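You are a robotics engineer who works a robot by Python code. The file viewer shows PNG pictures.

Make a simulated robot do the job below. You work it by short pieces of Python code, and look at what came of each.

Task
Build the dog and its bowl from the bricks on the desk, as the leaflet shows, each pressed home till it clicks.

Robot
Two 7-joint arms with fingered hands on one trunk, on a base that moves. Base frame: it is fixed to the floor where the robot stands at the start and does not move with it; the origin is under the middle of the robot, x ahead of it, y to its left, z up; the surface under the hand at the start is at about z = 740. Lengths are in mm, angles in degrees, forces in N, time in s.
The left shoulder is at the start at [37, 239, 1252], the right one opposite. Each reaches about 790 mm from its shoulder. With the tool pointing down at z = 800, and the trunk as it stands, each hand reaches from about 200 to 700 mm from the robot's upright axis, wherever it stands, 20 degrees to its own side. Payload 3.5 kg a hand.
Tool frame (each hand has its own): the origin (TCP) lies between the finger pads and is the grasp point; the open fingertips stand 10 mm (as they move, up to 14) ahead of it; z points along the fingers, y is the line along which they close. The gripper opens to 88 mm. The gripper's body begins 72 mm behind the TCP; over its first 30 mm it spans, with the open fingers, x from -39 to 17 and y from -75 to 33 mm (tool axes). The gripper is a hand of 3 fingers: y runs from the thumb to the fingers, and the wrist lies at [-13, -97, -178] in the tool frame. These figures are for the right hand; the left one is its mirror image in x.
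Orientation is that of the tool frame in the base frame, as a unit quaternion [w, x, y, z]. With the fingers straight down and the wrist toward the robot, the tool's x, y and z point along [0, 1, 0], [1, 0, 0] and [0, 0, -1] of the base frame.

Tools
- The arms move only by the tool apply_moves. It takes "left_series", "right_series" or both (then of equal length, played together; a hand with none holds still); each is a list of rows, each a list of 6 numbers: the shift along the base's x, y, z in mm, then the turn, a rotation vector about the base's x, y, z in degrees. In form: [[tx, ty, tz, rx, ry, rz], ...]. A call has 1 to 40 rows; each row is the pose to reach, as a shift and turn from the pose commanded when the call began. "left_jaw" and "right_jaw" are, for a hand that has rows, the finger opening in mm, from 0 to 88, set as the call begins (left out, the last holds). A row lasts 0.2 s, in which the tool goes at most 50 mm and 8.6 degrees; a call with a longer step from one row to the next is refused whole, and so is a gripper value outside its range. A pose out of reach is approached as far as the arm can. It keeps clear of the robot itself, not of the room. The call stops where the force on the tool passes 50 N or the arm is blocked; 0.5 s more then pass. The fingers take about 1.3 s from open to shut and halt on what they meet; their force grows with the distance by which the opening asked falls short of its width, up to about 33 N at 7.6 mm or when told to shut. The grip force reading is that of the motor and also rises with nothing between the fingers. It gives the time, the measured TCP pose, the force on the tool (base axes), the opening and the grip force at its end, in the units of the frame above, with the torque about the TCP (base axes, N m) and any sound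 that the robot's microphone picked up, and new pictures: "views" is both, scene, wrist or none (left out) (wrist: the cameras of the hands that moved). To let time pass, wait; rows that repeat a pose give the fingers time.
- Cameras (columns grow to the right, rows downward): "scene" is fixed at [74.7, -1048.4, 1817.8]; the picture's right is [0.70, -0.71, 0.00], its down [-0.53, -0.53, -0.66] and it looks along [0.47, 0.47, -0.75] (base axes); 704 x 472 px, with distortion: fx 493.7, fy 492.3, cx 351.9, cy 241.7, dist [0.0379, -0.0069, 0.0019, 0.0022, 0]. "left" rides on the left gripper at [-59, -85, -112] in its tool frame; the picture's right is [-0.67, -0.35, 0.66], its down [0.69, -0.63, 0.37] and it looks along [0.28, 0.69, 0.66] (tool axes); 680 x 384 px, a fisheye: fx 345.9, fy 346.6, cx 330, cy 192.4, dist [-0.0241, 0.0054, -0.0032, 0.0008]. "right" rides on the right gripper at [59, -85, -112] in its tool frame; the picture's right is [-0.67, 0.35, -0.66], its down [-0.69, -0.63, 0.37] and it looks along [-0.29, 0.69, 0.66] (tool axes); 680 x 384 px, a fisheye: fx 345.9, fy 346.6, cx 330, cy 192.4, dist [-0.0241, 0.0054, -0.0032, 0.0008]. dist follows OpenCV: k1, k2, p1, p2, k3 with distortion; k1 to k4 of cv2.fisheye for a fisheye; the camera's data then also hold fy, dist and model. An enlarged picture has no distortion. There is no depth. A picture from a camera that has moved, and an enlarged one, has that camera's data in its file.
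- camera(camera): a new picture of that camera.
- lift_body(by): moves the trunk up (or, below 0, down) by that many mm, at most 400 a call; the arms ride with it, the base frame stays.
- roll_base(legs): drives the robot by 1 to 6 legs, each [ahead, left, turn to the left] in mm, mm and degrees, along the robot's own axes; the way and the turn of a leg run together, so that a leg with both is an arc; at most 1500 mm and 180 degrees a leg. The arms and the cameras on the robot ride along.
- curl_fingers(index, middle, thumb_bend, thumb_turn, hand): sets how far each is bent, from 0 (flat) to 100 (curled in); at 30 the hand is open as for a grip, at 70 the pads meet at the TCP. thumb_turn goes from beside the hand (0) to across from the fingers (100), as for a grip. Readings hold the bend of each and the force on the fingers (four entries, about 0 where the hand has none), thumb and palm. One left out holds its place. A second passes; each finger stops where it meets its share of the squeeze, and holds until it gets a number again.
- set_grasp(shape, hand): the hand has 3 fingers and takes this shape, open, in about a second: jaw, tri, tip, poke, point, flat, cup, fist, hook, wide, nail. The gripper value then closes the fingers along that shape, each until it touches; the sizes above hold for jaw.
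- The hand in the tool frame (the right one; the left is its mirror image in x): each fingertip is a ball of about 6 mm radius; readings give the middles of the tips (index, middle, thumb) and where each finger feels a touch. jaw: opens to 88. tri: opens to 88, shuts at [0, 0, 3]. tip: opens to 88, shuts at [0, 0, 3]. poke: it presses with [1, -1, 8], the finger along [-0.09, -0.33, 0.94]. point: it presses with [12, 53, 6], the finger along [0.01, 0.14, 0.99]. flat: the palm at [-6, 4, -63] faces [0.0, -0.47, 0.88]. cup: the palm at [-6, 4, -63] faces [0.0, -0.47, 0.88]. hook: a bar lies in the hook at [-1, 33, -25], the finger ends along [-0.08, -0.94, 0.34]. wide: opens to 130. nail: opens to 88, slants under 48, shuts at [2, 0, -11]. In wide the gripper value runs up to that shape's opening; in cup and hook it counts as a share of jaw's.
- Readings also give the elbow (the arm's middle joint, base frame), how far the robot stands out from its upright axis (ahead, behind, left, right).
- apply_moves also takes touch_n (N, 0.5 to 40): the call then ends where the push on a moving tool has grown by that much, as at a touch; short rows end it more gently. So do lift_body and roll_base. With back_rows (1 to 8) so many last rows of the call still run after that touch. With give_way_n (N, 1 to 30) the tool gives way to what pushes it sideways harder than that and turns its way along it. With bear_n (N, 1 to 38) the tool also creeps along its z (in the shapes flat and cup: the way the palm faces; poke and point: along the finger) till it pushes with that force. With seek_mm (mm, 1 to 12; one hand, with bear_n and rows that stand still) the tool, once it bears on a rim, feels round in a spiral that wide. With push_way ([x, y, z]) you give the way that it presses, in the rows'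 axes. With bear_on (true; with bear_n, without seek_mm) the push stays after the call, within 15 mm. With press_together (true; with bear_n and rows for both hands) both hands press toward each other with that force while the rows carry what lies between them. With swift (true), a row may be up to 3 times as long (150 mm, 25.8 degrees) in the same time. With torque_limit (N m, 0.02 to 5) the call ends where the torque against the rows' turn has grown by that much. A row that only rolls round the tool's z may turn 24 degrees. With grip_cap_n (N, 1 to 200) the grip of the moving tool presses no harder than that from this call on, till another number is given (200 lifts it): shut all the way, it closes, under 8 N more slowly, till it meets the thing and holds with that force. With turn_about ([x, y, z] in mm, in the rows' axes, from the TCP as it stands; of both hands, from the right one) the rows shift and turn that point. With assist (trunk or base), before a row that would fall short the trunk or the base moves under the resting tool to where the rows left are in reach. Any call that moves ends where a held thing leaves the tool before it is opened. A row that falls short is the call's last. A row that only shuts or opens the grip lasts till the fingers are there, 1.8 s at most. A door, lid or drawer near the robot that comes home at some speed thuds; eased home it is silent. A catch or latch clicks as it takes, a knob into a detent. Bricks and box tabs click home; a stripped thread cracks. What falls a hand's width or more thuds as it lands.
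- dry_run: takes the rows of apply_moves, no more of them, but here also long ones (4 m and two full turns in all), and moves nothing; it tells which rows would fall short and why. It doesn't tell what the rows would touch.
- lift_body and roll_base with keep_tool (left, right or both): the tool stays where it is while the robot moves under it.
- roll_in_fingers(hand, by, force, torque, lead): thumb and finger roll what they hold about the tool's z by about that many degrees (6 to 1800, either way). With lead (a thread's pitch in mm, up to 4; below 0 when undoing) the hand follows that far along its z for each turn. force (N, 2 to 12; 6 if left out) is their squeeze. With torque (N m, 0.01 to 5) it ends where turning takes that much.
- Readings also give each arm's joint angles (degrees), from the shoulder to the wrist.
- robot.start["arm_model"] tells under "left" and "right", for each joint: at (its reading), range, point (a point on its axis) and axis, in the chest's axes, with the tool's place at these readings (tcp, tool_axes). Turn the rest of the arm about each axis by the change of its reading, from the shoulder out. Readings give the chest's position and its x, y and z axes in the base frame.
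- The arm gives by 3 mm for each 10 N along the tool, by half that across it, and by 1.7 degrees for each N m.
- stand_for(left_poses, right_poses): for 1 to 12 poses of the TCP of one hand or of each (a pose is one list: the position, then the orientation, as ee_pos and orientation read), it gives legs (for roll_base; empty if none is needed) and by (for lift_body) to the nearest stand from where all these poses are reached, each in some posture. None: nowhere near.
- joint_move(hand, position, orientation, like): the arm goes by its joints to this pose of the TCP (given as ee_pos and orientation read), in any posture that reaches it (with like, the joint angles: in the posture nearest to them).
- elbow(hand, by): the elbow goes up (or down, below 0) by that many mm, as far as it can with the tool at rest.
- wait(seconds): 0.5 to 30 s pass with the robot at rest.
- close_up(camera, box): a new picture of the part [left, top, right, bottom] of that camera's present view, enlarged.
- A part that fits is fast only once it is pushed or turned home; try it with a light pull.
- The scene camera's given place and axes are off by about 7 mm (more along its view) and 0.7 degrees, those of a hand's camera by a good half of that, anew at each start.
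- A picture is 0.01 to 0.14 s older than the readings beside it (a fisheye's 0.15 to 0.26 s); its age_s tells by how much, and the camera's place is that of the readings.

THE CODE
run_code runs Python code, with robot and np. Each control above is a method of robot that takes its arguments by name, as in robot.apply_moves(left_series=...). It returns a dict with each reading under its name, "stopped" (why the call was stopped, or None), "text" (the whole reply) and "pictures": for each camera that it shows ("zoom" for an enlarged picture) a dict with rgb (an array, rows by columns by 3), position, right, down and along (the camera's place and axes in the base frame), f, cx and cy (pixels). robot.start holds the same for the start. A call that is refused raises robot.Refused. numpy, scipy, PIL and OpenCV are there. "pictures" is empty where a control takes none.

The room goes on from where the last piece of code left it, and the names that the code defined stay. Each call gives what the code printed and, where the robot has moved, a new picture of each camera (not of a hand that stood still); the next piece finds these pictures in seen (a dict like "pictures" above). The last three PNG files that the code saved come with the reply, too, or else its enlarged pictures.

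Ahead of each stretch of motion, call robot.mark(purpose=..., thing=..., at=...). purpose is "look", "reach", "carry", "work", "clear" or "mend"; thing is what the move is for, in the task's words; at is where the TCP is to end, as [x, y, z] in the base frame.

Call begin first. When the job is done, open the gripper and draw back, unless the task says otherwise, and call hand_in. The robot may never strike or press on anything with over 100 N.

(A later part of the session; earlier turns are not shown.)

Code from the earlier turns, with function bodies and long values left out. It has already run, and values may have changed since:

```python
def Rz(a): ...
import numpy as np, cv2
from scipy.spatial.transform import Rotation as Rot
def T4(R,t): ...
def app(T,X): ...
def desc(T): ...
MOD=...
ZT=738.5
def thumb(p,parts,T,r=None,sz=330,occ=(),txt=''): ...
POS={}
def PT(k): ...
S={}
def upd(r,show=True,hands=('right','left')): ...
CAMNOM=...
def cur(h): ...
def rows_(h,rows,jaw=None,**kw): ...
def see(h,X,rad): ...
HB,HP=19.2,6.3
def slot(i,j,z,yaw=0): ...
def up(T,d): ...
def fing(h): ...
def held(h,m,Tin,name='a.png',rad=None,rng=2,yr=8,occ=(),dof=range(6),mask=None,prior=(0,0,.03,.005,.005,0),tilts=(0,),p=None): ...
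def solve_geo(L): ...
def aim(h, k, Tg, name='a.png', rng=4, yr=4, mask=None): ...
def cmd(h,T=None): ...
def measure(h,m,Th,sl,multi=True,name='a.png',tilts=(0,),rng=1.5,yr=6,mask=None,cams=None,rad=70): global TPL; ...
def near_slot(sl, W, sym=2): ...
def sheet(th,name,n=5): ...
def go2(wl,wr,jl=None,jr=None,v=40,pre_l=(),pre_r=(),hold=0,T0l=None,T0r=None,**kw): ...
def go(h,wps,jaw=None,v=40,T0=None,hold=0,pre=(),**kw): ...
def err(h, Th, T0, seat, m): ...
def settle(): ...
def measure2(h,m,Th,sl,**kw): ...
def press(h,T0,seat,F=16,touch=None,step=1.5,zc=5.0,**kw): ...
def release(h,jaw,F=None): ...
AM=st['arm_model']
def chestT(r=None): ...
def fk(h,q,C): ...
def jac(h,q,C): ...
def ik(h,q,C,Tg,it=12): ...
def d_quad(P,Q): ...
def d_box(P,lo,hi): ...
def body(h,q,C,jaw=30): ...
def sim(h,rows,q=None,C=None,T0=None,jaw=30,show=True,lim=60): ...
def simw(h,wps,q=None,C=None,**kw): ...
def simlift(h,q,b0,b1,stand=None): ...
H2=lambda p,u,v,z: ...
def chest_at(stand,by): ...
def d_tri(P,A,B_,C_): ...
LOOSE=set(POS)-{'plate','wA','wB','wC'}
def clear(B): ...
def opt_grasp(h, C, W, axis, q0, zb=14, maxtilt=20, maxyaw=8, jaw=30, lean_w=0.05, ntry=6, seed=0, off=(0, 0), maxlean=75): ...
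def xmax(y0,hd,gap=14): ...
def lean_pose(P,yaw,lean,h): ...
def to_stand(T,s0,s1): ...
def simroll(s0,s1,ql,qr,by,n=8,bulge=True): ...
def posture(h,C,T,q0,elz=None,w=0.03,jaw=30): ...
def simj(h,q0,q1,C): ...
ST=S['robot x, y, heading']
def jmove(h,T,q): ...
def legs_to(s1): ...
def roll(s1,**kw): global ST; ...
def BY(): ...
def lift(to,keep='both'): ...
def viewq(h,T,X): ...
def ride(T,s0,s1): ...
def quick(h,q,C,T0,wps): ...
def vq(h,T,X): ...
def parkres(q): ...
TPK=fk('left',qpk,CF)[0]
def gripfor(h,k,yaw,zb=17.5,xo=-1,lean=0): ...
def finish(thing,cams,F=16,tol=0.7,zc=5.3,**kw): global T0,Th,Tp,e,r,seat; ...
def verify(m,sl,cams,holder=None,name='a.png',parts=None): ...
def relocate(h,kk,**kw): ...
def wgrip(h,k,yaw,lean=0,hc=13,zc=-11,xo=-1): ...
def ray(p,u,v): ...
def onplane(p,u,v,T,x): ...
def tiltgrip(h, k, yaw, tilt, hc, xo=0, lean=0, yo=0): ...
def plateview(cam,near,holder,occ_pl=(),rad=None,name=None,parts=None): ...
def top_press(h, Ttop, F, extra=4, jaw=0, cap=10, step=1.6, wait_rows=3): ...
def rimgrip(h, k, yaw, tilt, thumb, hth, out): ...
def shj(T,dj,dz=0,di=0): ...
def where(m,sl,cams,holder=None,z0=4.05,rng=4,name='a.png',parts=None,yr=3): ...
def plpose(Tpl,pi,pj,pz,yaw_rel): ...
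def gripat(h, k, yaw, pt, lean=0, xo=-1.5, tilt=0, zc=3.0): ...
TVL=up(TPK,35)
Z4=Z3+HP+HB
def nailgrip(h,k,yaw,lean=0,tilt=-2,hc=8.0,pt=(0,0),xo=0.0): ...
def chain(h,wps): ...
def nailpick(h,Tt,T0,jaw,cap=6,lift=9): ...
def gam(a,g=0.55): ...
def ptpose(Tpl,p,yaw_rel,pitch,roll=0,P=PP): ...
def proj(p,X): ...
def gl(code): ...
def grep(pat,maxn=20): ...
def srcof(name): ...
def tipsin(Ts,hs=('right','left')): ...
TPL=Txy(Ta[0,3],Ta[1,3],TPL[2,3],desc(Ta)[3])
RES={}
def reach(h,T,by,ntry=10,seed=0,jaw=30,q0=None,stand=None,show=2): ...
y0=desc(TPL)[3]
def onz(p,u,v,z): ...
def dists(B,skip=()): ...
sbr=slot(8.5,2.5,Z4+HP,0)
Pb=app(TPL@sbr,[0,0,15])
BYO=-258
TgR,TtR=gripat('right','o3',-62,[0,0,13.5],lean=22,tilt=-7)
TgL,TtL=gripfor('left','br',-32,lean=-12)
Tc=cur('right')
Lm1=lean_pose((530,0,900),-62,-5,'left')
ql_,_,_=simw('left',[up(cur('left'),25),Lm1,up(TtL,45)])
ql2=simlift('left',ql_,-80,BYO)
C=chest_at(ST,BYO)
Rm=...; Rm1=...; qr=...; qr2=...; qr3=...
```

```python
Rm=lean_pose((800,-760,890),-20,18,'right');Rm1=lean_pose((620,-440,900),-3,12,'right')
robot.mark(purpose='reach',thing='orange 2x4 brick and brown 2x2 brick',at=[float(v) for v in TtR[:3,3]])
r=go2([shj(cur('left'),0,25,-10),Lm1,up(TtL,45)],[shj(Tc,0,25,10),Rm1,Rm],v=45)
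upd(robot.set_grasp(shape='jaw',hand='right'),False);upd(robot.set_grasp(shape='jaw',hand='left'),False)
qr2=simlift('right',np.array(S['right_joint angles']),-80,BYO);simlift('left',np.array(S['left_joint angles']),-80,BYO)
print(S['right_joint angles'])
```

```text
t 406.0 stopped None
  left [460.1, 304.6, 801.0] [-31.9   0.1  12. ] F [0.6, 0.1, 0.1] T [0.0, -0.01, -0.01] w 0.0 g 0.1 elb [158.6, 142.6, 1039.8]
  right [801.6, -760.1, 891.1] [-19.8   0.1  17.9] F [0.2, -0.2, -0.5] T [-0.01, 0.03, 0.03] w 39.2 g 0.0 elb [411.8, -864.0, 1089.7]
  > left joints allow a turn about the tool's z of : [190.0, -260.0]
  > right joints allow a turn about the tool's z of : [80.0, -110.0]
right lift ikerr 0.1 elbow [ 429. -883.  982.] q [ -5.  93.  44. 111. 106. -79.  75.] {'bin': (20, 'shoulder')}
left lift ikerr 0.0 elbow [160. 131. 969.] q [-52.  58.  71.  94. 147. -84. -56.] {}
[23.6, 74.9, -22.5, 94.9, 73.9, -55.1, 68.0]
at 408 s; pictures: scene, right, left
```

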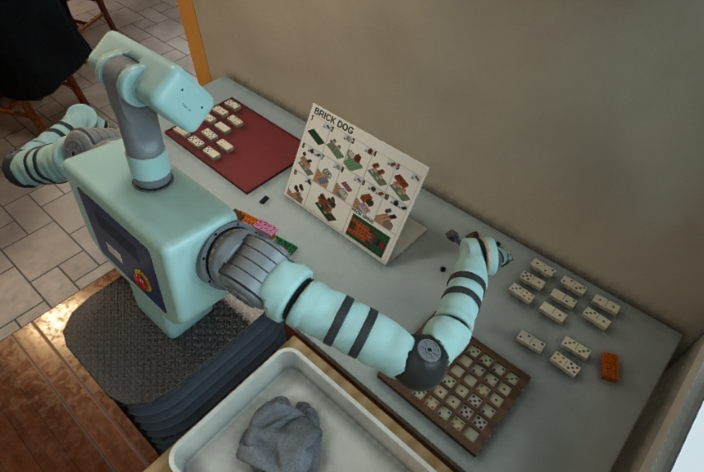

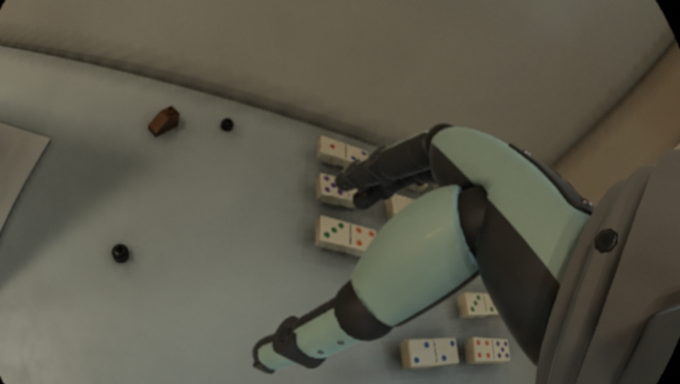

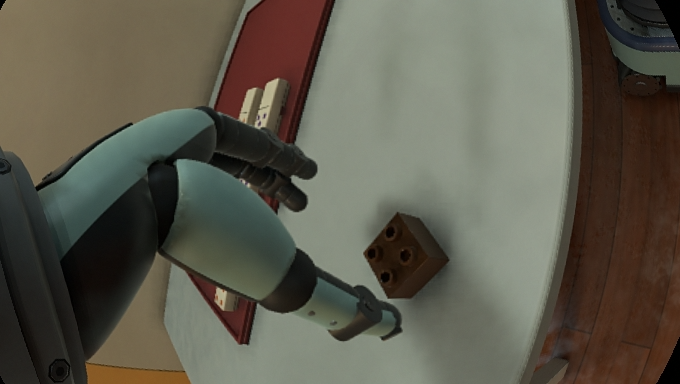

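```python
ims=[]
for k_ in('e1','e2','ear2'):
    old=POS[k_].copy();p_,T_=relocate('right',k_,rad=35,rng=5);ims.append(thumb(p_,MOD[k_],T_,sz=400))
    if k_!='ear2': POS[k_][2]=old[2]
sheet(ims,'b.png',3)
T0,Tt=aim('left','br',TgL)
robot.mark(purpose='reach',thing='brown 2x2 brick',at=[float(v) for v in Tt[:3,3]])
r=go('left',Tt,T0=T0,v=12,jaw=46,pre=[[0,0,-2],[0,0,-6]])
r=rows_('left',[[0,0,0]],jaw=0,grip_cap_n=12);fing('left')
ThL,_=held('left',MOD['br'],TgL,name='c.png')
```

```text
right e1 [839.4, -638.75, 739.08, 35.81, 0.0, 0.0] d [0.37 2.78 0.36] 0.071 113 124
right e2 [1024.02, -691.93, 738.91, 152.75, 0.0, 0.0] d [2.54 0.43 0.19] 0.08 104 117
right ear2 [992.37, -624.43, 739.48, 146.99, 0.0, 0.0] d [2.76 0.5  0.76] 0.059 204 209
br [461.0, 304.97, 739.4, -121.96, 0.0, 0.0] d [ 0.26 -0.24  0.67] 0.05 394 413
t 415.2 stopped None
  left [462.1, 304.5, 756.9] [-31.9   0.2  12.1] F [0.2, 0.6, 0.1] T [-0.03, -0.01, -0.03] w 46.0 g 0.1 elb [176.7, 131.6, 1010.8]
  > left joints allow a turn about the tool's z of : [190.0, -260.0]
t 416.6 stopped None
  left [462.0, 304.6, 756.9] [-31.9   0.2  12.1] F [-0.3, 0.0, 0.1] T [-0.01, 0.02, 0.0] w 28.2 g 12.3 elb [176.7, 131.6, 1010.8]
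  > left_mean force : [-0.03, 0.18, 0.13]
  > left_touch : [[-4.6, 14.9, 3.3], [9.3, 14.8, 2.9], [-0.8, -16.6, 2.7]]
  > right_mean force : [0.28, 0.25, 0.15]
  > left joints allow a turn about the tool's z of : [190.0, -260.0]
  tips [[-5.4, 18.1, 3.7], [8.4, 18.5, 2.4], [-0.3, -20.8, 1.5]] touch [[-4.6, 14.9, 3.3], [9.3, 14.8, 2.9], [-0.8, -16.6, 2.7]] ff [6.3, 2.9, 0.1, 0.0, 9.2, 0.0] bend [59.0, 58.0, 57.0, 100.0]
held: world [462.66, 304.95, 740.36, -123.22, -0.21, -0.14] tool [-2.36, 1.14, 17.21, -178.73, 12.21, -179.71] 0.045 262 277 0.0519
at 417 s; pictures: scene, left, b.png, a.png, c.png
```

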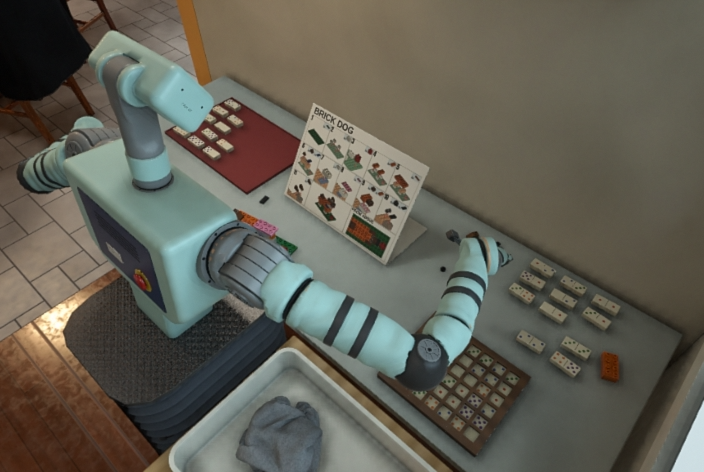

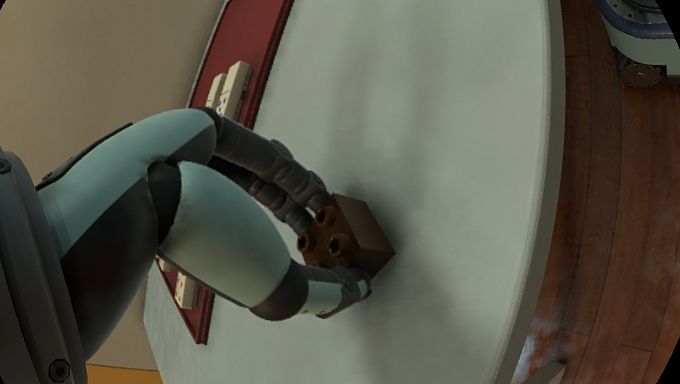

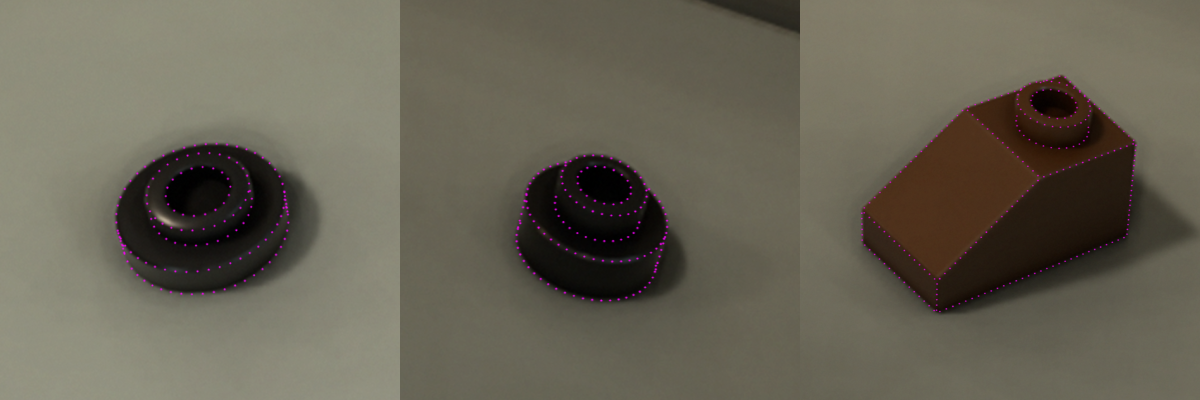

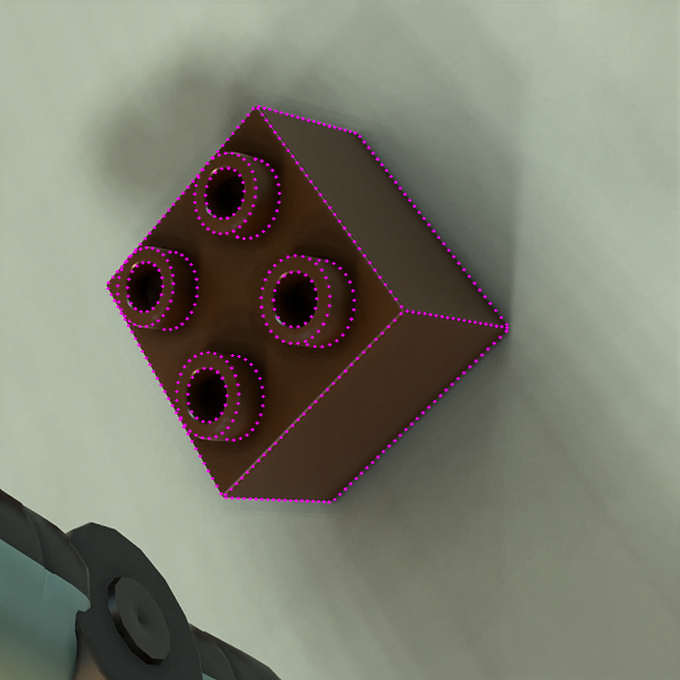

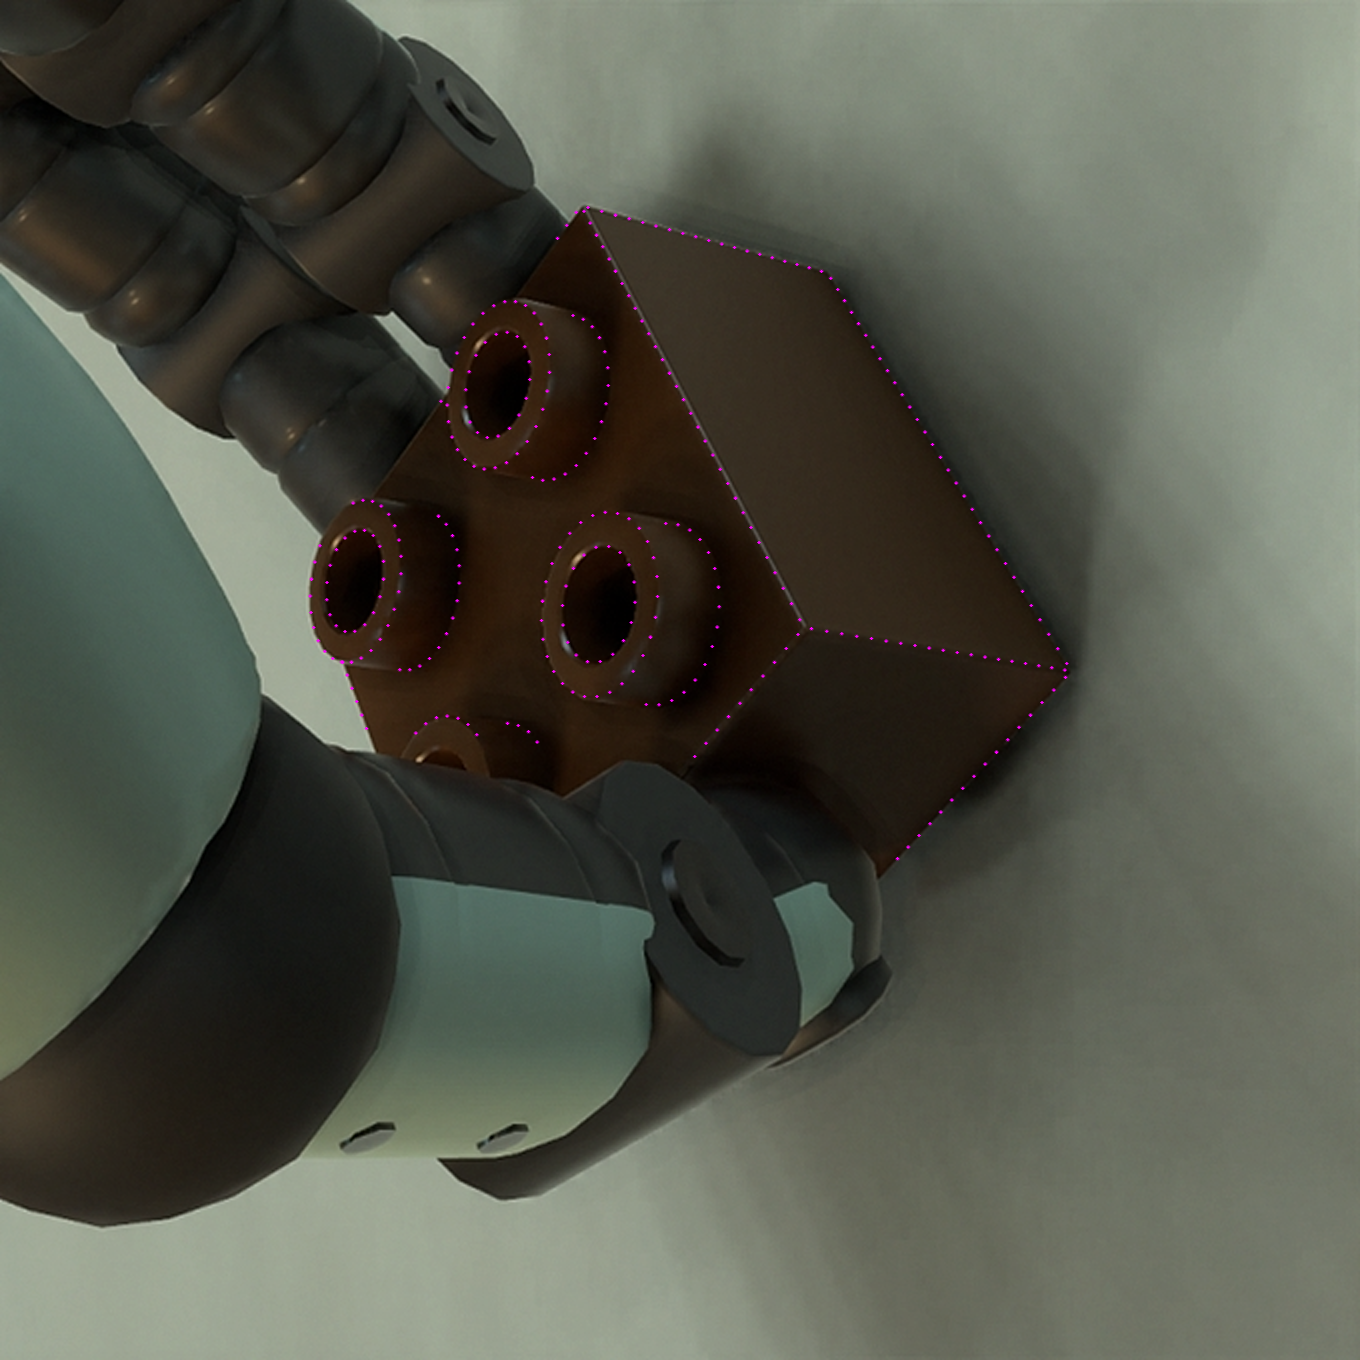

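```python
LOOSE.discard('br')
Lw=lean_pose((540,170,860),-32,-20,'left')
q_,_,_=simw('left',[up(cur('left'),30),Lw]);simlift('left',q_,-80,BYO)
robot.mark(purpose='carry',thing='brown 2x2 brick',at=[540.,170.,860.])
r=go('left',[up(cur('left'),25),Lw],v=40)
robot.mark(purpose='reach',thing='orange 2x4 brick',at=[float(v) for v in TtR[:3,3]])
r=lift(-215,'both')
qr2=simlift('right',np.array(S['right_joint angles']),BY(),BYO);print(S['right_joint angles'],S['left_joint angles'])
```

```text
left ikerr 0.1 elbow [ 148.  145. 1058.] wrist [ 432.  180. 1031.] q [-32.  60.  26. 116.  89. -54. -30.] {}
left lift ikerr 0.0 elbow [158. 129. 972.] q [-52.  58.  82. 128. 127. -71. -25.] {}
t 418.7 stopped None
  left [540.0, 168.7, 859.5] [-32.   -0.1  19.7] F [0.3, -0.2, -0.4] T [-0.02, 0.03, -0.01] w 27.5 g 11.6 elb [145.8, 144.0, 1058.4]
  > left_touch : [[-6.9, 15.3, 2.9], [8.4, 14.8, 3.6], [-1.7, -16.5, 2.0]]
  > left joints allow a turn about the tool's z of : [240.0, -130.0]
t 422.0 stopped None
  right [802.8, -758.1, 892.3] [-19.9  -0.2  18.3] F [-0.3, 0.1, 0.2] T [0.0, 0.01, -0.02] w 81.7 g 0.1 elb [415.9, -880.6, 1052.9]
  left [541.9, 169.3, 860.5] [-32.3  -0.1  19.8] F [0.6, -0.1, -0.2] T [0.01, 0.01, -0.03] w 26.8 g 12.1 elb [149.9, 138.6, 992.6]
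  > left_touch : [[-5.1, 14.9, 3.4], [9.1, 15.7, 2.9], [-0.7, -17.4, 2.2]]
 by -215.0 [310.3, -346.6, 1020.3]
right lift ikerr 0.1 elbow [ 429. -883.  983.] q [ -5.  93.  45. 110. 106. -79.  75.] {'bin': (20, 'shoulder')}
[-4.5, 98.3, 25.4, 108.7, 97.7, -61.6, 72.5] [-47.4, 59.9, 67.8, 128.3, 115.9, -67.2, -24.6]
at 422 s; pictures: scene, left
```

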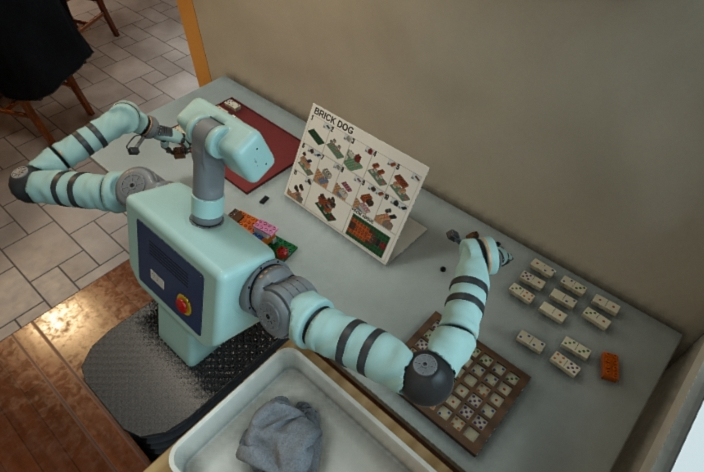

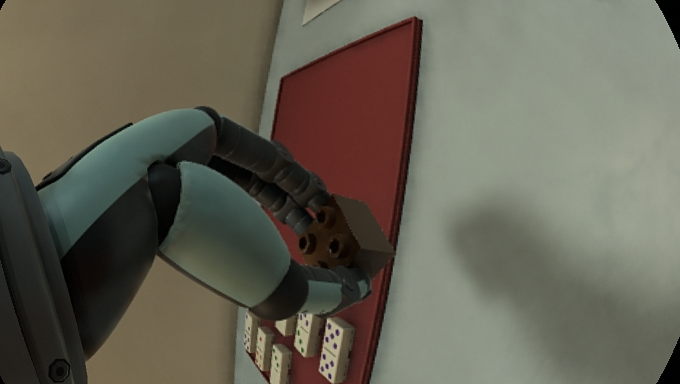

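```python
r=lift(-256,'both')
qr3,_,_=simw('right',[up(TtR,40)],jaw=46);simw('right',[TtR],q=qr3,jaw=46)
chain('right',[up(TtR,40),TtR]);print(S['right_joint angles'])
```

```text
t 425.5 stopped None
  right [800.6, -759.7, 893.1] [-19.8  -0.3  18.2] F [0.3, -0.6, -0.6] T [0.02, 0.0, 0.0] w 81.7 g 0.1 elb [422.9, -880.8, 980.9]
  left [541.1, 168.4, 860.7] [-32.2  -0.3  19.8] F [0.1, -0.2, -0.6] T [-0.02, -0.01, -0.04] w 26.8 g 12.3 elb [155.6, 127.6, 967.6]
  > left_touch : [[-5.6, 15.4, 3.3], [9.1, 15.2, 2.9], [0.4, -17.1, 2.1]]
 by -256.0 [332.7, -346.5, 967.4]
right ikerr 0.2 elbow [ 537. -850.  929.] wrist [  760. -1031.   943.] q [ 53.  82. -12.  36.  82. -54.  51.] {'bin': (18, 'shoulder'), 'domR': (26, 'finger')}
right ikerr 0.2 elbow [ 541. -845.  911.] wrist [  760. -1031.   903.] q [ 51.  79. -12.  34.  80. -49.  48.] {'bin': (24, 'shoulder'), 'domR': (6, 'finger')}
every row is in reach
[-7.0, 93.6, 46.2, 110.4, 106.0, -78.5, 74.9]
at 426 s; pictures: scene
```

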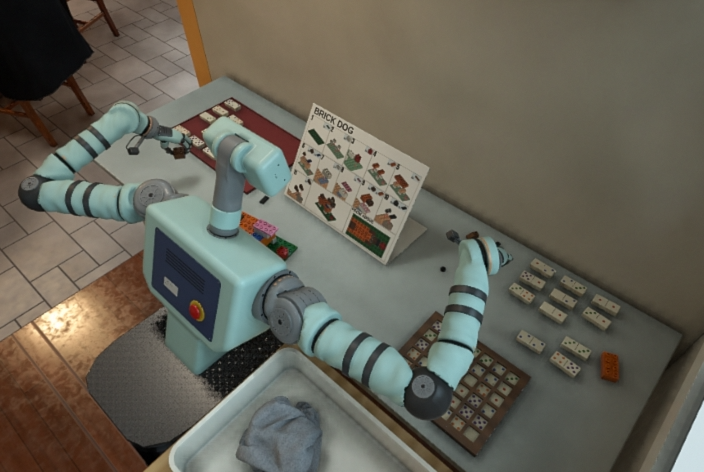

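```python
h='right';k='o3';m=MOD[k];Tg=TgR
r=go(h,[up(TtR,42)],jaw=48,v=38);settle()
T0,Tt=aim(h,k,Tg,rng=5)
print(desc(T0),desc(Tt));simw(h,[Tt],jaw=46)
```

```text
t 431.6 stopped None
  right [885.3, -1093.7, 797.2] [-62.2  -6.8  22. ] F [0.2, 0.0, 0.4] T [-0.01, 0.01, -0.01] w 47.9 g 0.1 elb [537.1, -850.3, 928.5]
  > left_touch : [[-4.5, 15.3, 2.7], [8.8, 15.4, 3.0], [-0.1, -17.1, 1.7]]
  > right joints allow a turn about the tool's z of : [30.0, -20.0]
o3 [880.63, -1091.11, 738.35, 27.01, 0.0, 0.0] d [-2.9   5.45 -0.37] 0.06 312 325
[887.71, -1093.33, 795.48, 30.6, -21.87, 172.62] [880.68, -1090.63, 755.17, 30.83, -21.83, 172.46]
right ikerr 0.1 elbow [ 528. -852.  909.] wrist [  757. -1025.   902.] q [ 46.  79.  -9.  39.  78. -49.  53.] {'bin': (25, 'shoulder'), 'domR': (1, 'finger')}
at 432 s; pictures: scene, right, a.png
```

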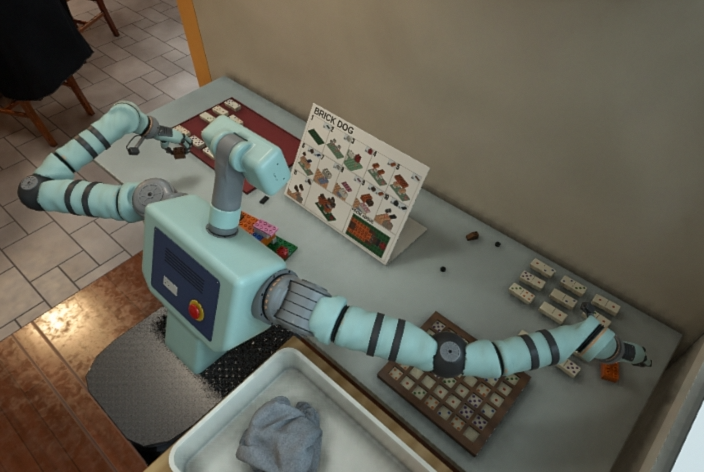

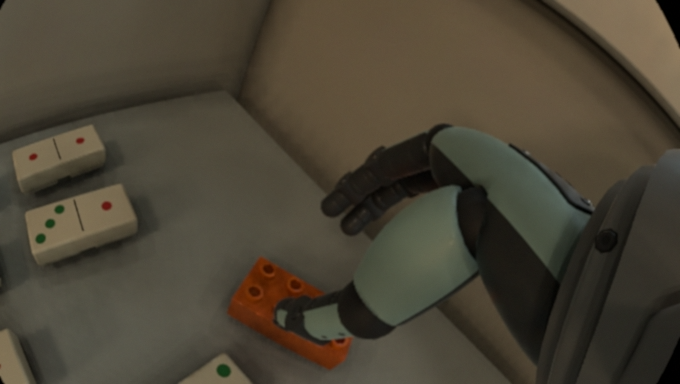

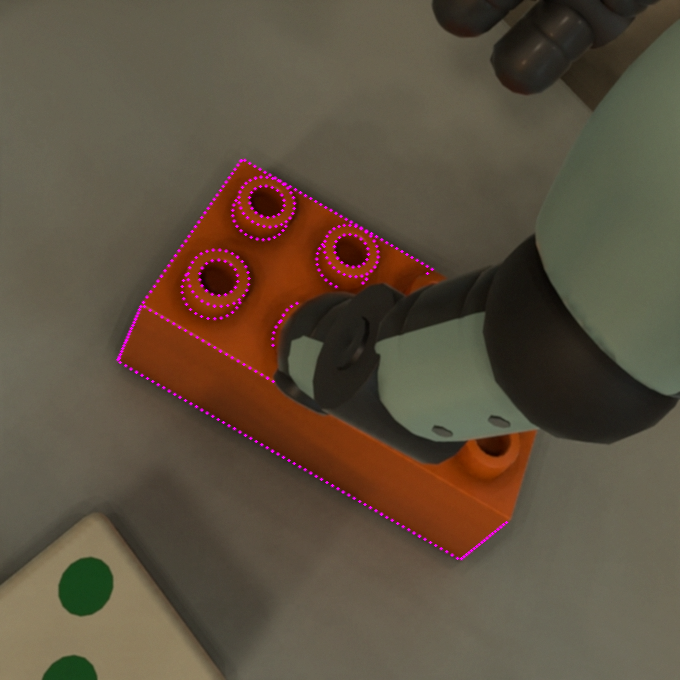

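```python
Wk=Tt@Tg;pz=see(h,app(Wk,[0,0,8]),np.hypot(m.a,m.b)*1.2+10)
print('domino corner in brick frame',[app(np.linalg.inv(Wk),onz(pz,u,v,ZT+20)).round(1) for u,v in((95,515),(0,590),(220,675))])
r=go(h,Tt,T0=T0,v=12,jaw=44,pre=[[-1,0.5,-2],[-3,1,-6]],touch_n=None) if False else go(h,Tt,T0=T0,v=12,jaw=44,pre=[[-1,0.5,-2],[-3,1,-6]])
r=rows_(h,[[0,0,0]],jaw=0,grip_cap_n=14);fing(h)
Th,_=held(h,m,Tg)
```

```text
domino corner in brick frame [array([22.5, 46.3, 20.4]), array([27.4, 58.1, 20.4]), array([-0.8, 54.5, 20.4])]
t 434.0 stopped None
  right [877.7, -1093.4, 755.2] [-62.1  -6.9  22.2] F [0.5, -0.1, 0.1] T [0.02, 0.05, 0.0] w 43.5 g 0.1 elb [524.2, -854.9, 908.7]
  > left_touch : [[-4.0, 15.4, 2.8], [8.3, 15.1, 3.3], [0.0, -16.5, 2.1]]
  > right joints allow a turn about the tool's z of : [30.0, -20.0]
t 435.4 stopped None
  right [877.7, -1093.4, 755.1] [-62.1  -6.9  22.2] F [0.5, -0.5, 0.3] T [-0.03, 0.02, -0.02] w 25.9 g 13.8 elb [524.2, -854.9, 908.7]
  > left_mean force : [0.21, 0.11, -0.14]
  > left_touch : [[-3.6, 15.3, 2.7], [8.7, 15.0, 2.4], [0.7, -16.8, 1.4]]
  > right_mean force : [0.04, 0.08, 0.2]
  > right_touch : [[5.1, 15.3, 2.9], [-8.2, 14.2, 3.2], [0.3, -16.1, 3.4]]
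  > right joints allow a turn about the tool's z of : [30.0, -20.0]
  tips [[5.1, 18.2, 3.0], [-10.1, 18.0, 2.9], [0.6, -20.6, 2.4]] touch [[5.1, 15.3, 2.9], [-8.2, 14.2, 3.2], [0.3, -16.1, 3.4]] ff [8.5, 4.2, 0.1, 0.0, 12.6, 0.1] bend [59.0, 59.0, 57.0, 100.0]
held: world [878.74, -1091.4, 739.95, 27.03, 0.14, -1.14] tool [-5.48, -2.1, 14.54, 0.81, -22.26, -174.63] 0.06 360 470 0.0465
at 435 s; pictures: scene, right, a.png
```

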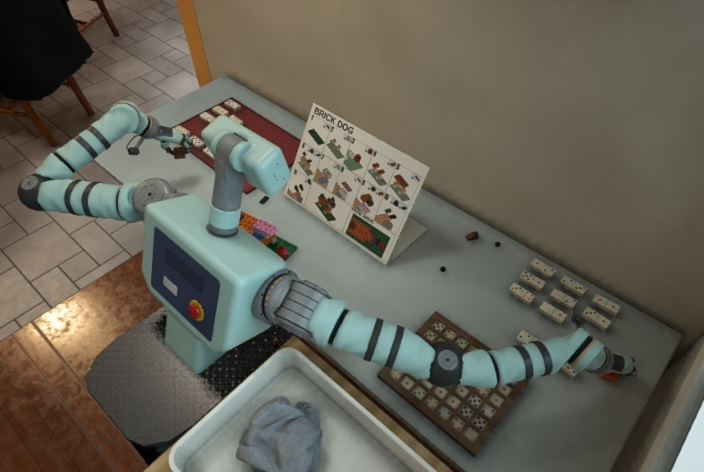

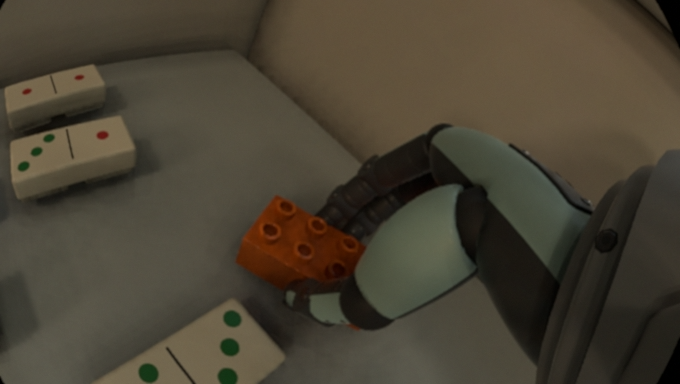

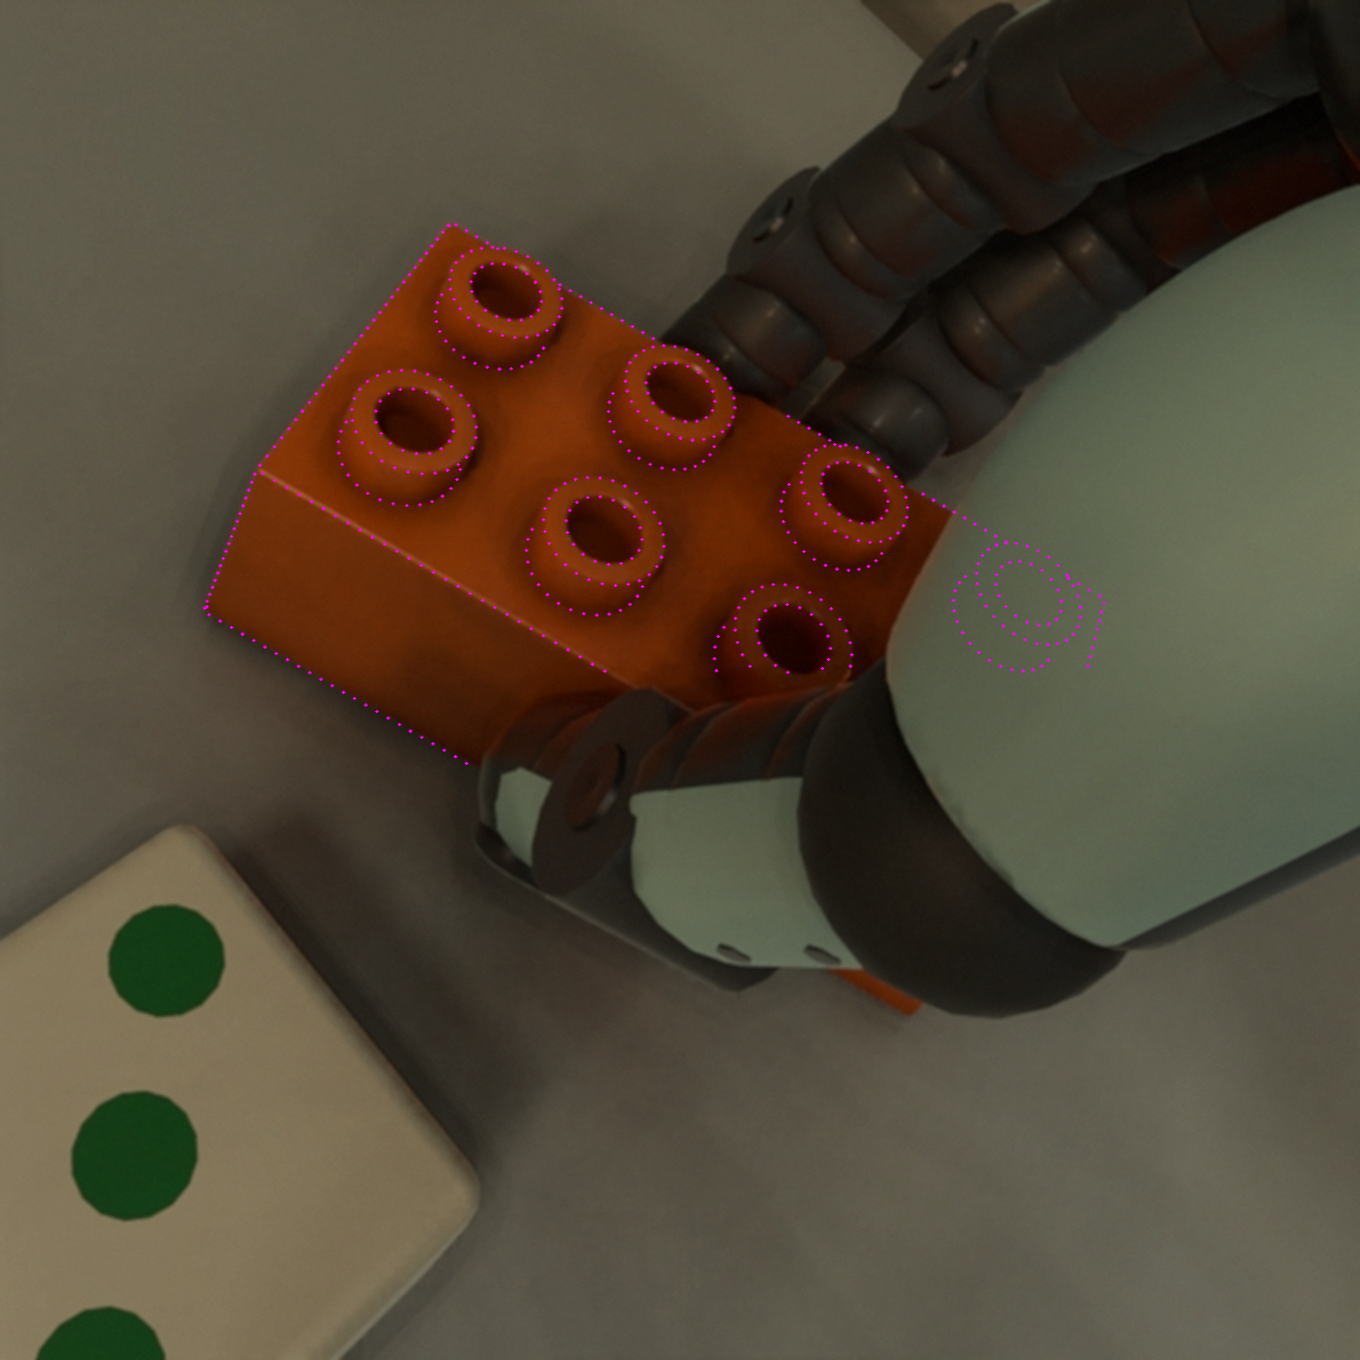

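```python
LOOSE.discard('o3');SKIP=[]
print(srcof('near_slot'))
cands=[slot(6.5,2.5,Z4+HP,a) for a in(90,270)]
for c_ in cands:
    s_=TPL@c_@np.linalg.inv(Th);print(np.degrees(np.arctan2(s_[1,1],s_[0,1])).round(1))
sl=max(cands,key=lambda c_:(TPL@c_@np.linalg.inv(Th))[1,1]);seat=TPL@sl@np.linalg.inv(Th)
def turned(T,P,dyaw):
    return T4(Rz(dyaw)@T[:3,:3],P)
Tc=cur(h);Rm2=turned(Tc,(780,-720,890),62);Rm3=turned(Tc,(640,-470,910),125)
q1,_,_=simw(h,[up(Tc,50),Rm2]);q2=simlift(h,q1,BY(),-80);C80=chest_at(ST,-80)
q3,_,_=simw(h,[Rm3,up(seat,35),up(seat,8)],q=q2,C=C80)
chain(h,[up(Tc,50),Rm2])
ql2=simlift('left',np.array(S['left_joint angles']),BY(),-80)
Xh=app(TPL@sl,[[0,0,10],[32,16,20],[-32,-16,20],[32,-16,0],[-32,16,0]])
for P_,yw,ln,tl in(((593,-25,876),-24,-38,0),((580,-80,880),-35,-30,0),((570,-90,890),-45,-25,0),((590,-110,900),-40,-20,0)):
    Tv=lean_pose(P_,yw,ln,'left');print(P_,vq('left',Tv,Xh).round().tolist());simw('left',[Tv],q=ql2,C=C80)
```

```text
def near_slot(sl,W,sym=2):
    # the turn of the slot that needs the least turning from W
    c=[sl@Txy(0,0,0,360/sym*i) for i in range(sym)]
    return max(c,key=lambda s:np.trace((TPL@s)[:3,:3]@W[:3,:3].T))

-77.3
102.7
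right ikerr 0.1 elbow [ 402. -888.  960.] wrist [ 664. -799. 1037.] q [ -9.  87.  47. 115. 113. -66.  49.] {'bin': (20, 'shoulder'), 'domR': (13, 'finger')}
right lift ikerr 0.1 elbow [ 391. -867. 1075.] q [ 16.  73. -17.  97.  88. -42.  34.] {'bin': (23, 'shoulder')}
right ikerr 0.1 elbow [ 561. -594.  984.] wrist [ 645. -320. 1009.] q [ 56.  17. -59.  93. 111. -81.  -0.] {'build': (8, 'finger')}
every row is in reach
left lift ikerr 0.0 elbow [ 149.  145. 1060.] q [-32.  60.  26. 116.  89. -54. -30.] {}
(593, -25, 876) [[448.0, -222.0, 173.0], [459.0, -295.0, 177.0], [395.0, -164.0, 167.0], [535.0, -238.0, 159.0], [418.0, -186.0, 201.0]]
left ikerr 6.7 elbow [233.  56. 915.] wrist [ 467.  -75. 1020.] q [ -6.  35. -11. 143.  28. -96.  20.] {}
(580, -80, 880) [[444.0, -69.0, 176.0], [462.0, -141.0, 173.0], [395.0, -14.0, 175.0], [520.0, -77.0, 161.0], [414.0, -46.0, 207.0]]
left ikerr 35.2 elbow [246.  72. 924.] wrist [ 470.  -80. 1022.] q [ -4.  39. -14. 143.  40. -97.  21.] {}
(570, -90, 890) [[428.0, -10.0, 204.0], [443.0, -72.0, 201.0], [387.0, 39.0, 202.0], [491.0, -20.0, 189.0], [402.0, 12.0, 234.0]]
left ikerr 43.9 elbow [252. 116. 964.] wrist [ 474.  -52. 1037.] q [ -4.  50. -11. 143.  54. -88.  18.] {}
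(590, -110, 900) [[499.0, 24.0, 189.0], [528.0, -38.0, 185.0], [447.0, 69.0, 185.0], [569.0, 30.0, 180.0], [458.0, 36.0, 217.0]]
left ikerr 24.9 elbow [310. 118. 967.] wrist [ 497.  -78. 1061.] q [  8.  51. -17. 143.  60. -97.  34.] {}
at 435 s; pictures: scene
```

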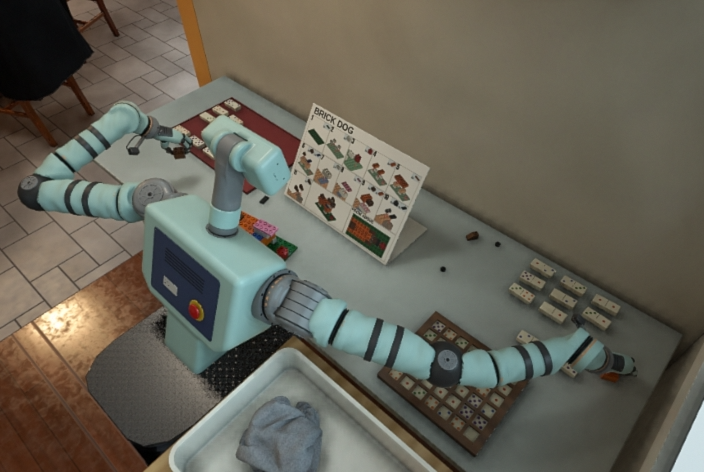

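```python
def viewsearch(hv,Xw,q0,C,other=None,yaws=(),leans=(),near=None,top=4,tilts=(0,),minz=0,clr=28,dists_=(150,175,200)):
    out=[];Xc=Xw.mean(0);lo_,hi_=np.array(AM[hv]['range']).T
    for yw in yaws:
      for ln in leans:
       for tl in tilts:
        T=lean_pose((0,0,0),yw,ln,hv);T[:3,:3]=T[:3,:3]@Rot.from_rotvec([np.radians(tl),0,0]).as_matrix();Cc=T@CAMNOM[hv]
        for du in(150,200):
          for v_ in(100,190,280):
            u_=330+du*(1 if hv=='left' else -1);dv=np.array([u_-330,v_-192.]);th=np.linalg.norm(dv)/346;dirc=Cc[:3,:3]@np.r_[np.sin(th)*dv/np.linalg.norm(dv),np.cos(th)]
            for dd in dists_:
                T2=T.copy();T2[:3,3]=Xc-dirc*dd-Cc[:3,3]
                if T2[2,3]<max(minz,790): continue
                q,e_=ik(hv,q0,C,T2,it=25)
                if e_>1 or np.minimum(q-lo_,hi_-q).min()<4: continue
                B,_,_=body(hv,q,C,40);B=np.vstack([B,[[*app(T2,[0,0,12]),26,6]]]);cl=min(v[0] for v in clear(B).values())
                g_=99 if other is None else (np.linalg.norm(B[:,None,:3]-other[None,:,:3],axis=2)-B[:,None,3]-other[None,:,3]).min()
                if cl<clr or g_<35: continue
                el=np.degrees(np.arcsin(-dirc[2]))
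                out.append((abs(el-35)*0.5+dd*0.1+(0 if near is None else np.linalg.norm(T2[:3,3]-near)*0.1),T2,q,(yw,ln,tl,u_,v_,dd,round(el),cl,round(g_),np.degrees(np.arctan2(dirc[1],dirc[0])).round())))
    out.sort(key=lambda o:o[0])
    for o in out[:top]: print(o[1][:3,3].round(),o[2].round(),o[3])
    return out
Bo=body('right',q3,C80,32)[0]
VS=viewsearch('left',Xh,np.array([20,50,-30,125,105,-80,-20.]),C80,Bo,yaws=(-70,-90,-110,-130),leans=(-20,-5),tilts=(0,-15),top=8)
```

```text
at 435 s; pictures: none, as the robot has not moved
```

```python
for P_,yw,ln,tl in(((540,-120,900),-80,-10,0),((560,-110,890),-90,-10,-10),((580,-120,890),-110,-12,0),((560,-130,900),-130,-12,0),((540,-140,900),-160,-12,0),((560,-100,880),-70,-20,-10)):
    Tv=lean_pose(P_,yw,ln,'left');Tv[:3,:3]=Tv[:3,:3]@Rot.from_rotvec([np.radians(tl),0,0]).as_matrix()
    print(P_,yw,vq('left',Tv,Xh).round().tolist());q_,_,_=simw('left',[Tv],q=ql2,C=C80);B=body('left',q_,C80,32)[0];print('  gap',(np.linalg.norm(B[:,None,:3]-Bo[None,:,:3],axis=2)-B[:,None,3]-Bo[None,:,3]).min().round())
```

```text
(540, -120, 900) -80 [[353.0, 139.0, 254.0], [358.0, 89.0, 256.0], [327.0, 182.0, 245.0], [398.0, 119.0, 243.0], [332.0, 165.0, 280.0]]
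left ikerr 0.1 elbow [ 302.  175. 1065.] wrist [ 505.  -28. 1077.] q [  7.  72. -14. 140.  98. -68. -17.] {'build': (58, 'finger')}
  gap 25.0
(560, -110, 890) -90 [[359.0, 144.0, 262.0], [361.0, 98.0, 272.0], [335.0, 184.0, 247.0], [400.0, 118.0, 254.0], [341.0, 178.0, 284.0]]
left ikerr 0.1 elbow [ 300.  166. 1040.] wrist [ 545.   16. 1048.] q [  6.  67. -12. 127. 120. -72. -46.] {'build': (56, 'finger')}
  gap 35.0
(580, -120, 890) -110 [[327.0, 147.0, 258.0], [316.0, 104.0, 273.0], [316.0, 189.0, 237.0], [361.0, 111.0, 257.0], [315.0, 189.0, 275.0]]
left ikerr 0.1 elbow [ 365.  157. 1047.] wrist [ 590.  -21. 1067.] q [ 24.  66. -25. 123. 123. -86. -49.] {'build': (57, 'finger')}
  gap 19.0
(560, -130, 900) -130 [[317.0, 221.0, 264.0], [298.0, 183.0, 279.0], [317.0, 261.0, 240.0], [342.0, 180.0, 266.0], [313.0, 265.0, 278.0]]
left ikerr 0.2 elbow [ 391.  152. 1053.] wrist [ 603.  -40. 1077.] q [ 31.  65. -30. 122. 134. -98. -57.] {'build': (57, 'finger')}
  gap 22.0
(540, -140, 900) -160 [[320.0, 311.0, 251.0], [288.0, 283.0, 269.0], [335.0, 345.0, 223.0], [331.0, 264.0, 259.0], [331.0, 359.0, 259.0]]
left ikerr 0.2 elbow [ 434.  132. 1056.] wrist [ 623.  -84. 1077.] q [  41.   61.  -40.  120.  147. -117.  -67.] {'build': (57, 'finger')}
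  gap 25.0
(560, -100, 880) -70 [[376.0, 79.0, 243.0], [378.0, 27.0, 248.0], [348.0, 124.0, 235.0], [419.0, 54.0, 228.0], [362.0, 110.0, 270.0]]
left ikerr 0.1 elbow [ 230.  149. 1016.] wrist [ 477.    4. 1033.] q [-11.  60.  -3. 137.  89. -57. -34.] {'build': (50, 'finger')}
  gap 40.0
at 435 s; pictures: none, as the robot has not moved
```

```python
src=srcof('viewsearch').replace("for du in(150,200):","for du in(70,130,190):").replace("for v_ in(100,190,280):","for v_ in((90,) if du<100 else (90,190,280)):").replace("dists_=(150,175,200)","dists_=(180,205,230)")
exec(src)
VS=viewsearch('left',Xh,np.array([5,55,-15,130,105,-70,-30.]),C80,Bo,yaws=(-50,-70,-90,-110),leans=(-25,-10),tilts=(-10,-25),top=8)
```

```text
[ 600. -120.  896.] [ -8.  47.  -1. 134.  84. -54. -21.] (-50, -10, -25, 520, 90, 205, 31, 63, 40, np.float64(-65.0))
[ 613. -132.  938.] [ -0.  51.   1. 132. 103. -61. -45.] (-70, -25, -25, 520, 90, 230, 33, 101, 36, np.float64(-75.0))
[ 591. -100.  909.] [-12.  50.   4. 135.  90. -54. -24.] (-50, -10, -25, 520, 90, 230, 31, 68, 55, np.float64(-65.0))
[ 632. -125.  909.] [  7.  52.  -5. 120. 114. -65. -41.] (-70, -10, -25, 520, 90, 230, 31, 93, 51, np.float64(-85.0))
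[ 662. -161.  909.] [ 26.  49. -17. 104. 131. -82. -50.] (-90, -10, -25, 520, 90, 230, 31, 103, 41, np.float64(-105.0))
[ 634. -138.  925.] [ 19.  59. -14. 127. 100. -72. -14.] (-70, -10, -10, 520, 90, 230, 45, 102, 41, np.float64(-85.0))
[ 562. -101.  883.] [-19.  46.   4. 136.  90. -52. -32.] (-50, -10, -25, 460, 90, 230, 23, 30, 47, np.float64(-57.0))
[ 639. -143.  883.] [ 19.  50. -15. 105. 132. -82. -55.] (-90, -10, -25, 460, 90, 230, 23, 77, 35, np.float64(-97.0))
at 435 s; pictures: none, as the robot has not moved
```

```python
TV2=VS[4][1]
robot.mark(purpose='carry',thing='orange 2x4 brick',at=[float(v) for v in seat[:3,3]])
r=go(h,[up(Tc,18),up(Tc,52),Rm2],v=40)
r=lift(-80,'both');fing(h)
Th,_=held(h,m,Th,tilts=(0,-5,5),name='a.png');seat=TPL@sl@np.linalg.inv(Th)
q3,_,_=simw(h,[Rm3,up(seat,35),up(seat,9)]);simw('left',[TV2]);chain(h,[Rm3,up(seat,35),up(seat,9)]);chain('left',[TV2])
```

```text
t 438.8 stopped None
  right [780.0, -719.0, 890.7] [-0.  -7.  21.8] F [0.1, 0.4, -0.6] T [0.0, 0.0, 0.02] w 25.2 g 14.1 elb [402.6, -889.8, 961.4]
  > left_touch : [[-4.2, 14.6, 3.0], [8.7, 15.1, 2.5], [-0.8, -17.3, 1.6]]
  > right_touch : [[5.6, 15.5, 3.1], [-8.2, 14.2, 3.0], [-0.1, -16.8, 3.4]]
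  > right joints allow a turn about the tool's z of : [100.0, -80.0]
t 441.9 stopped None
  right [780.0, -718.3, 889.4] [-0.  -6.9 21.7] F [-0.2, 0.2, 0.5] T [0.03, -0.04, 0.0] w 25.1 g 14.1 elb [388.4, -866.6, 1070.1]
  left [541.2, 167.7, 858.3] [-32.3  -0.1  19.5] F [0.2, 0.5, 0.1] T [0.0, 0.01, 0.0] w 26.9 g 11.7 elb [145.1, 145.1, 1057.1]
  > left_touch : [[-3.5, 14.5, 2.3], [8.1, 14.6, 3.8], [-0.3, -17.0, 2.2]]
  > right_touch : [[5.4, 15.1, 3.0], [-8.6, 13.6, 2.8], [0.0, -17.4, 3.2]]
 by -80.0 [252.0, -349.9, 1164.9]
  tips [[4.0, 17.5, 2.9], [-8.9, 17.9, 2.9], [0.6, -20.6, 2.4]] touch [[5.4, 15.1, 3.0], [-8.6, 13.6, 2.8], [0.0, -17.4, 3.2]] ff [8.8, 5.0, 0.0, 0.1, 14.0, 0.0] bend [60.0, 59.0, 57.0, 100.0]
held: world [781.77, -717.21, 874.23, 89.67, -0.67, -3.91] tool [-5.65, -1.23, 14.72, 0.32, -21.19, -177.12] 0.066 371 463 0.049
right ikerr 0.1 elbow [ 563. -590.  987.] wrist [ 639. -315. 1017.] q [ 57.  17. -59.  93. 109. -82.   4.] {'build': (9, 'finger')}
left ikerr 0.1 elbow [393. 115. 989.] wrist [6.54e+02 1.00e+00 1.03e+03] q [ 27.  51. -19. 104. 132. -79. -51.] {}
every row is in reach
every row is in reach
at 442 s; pictures: scene, right, a.png
```

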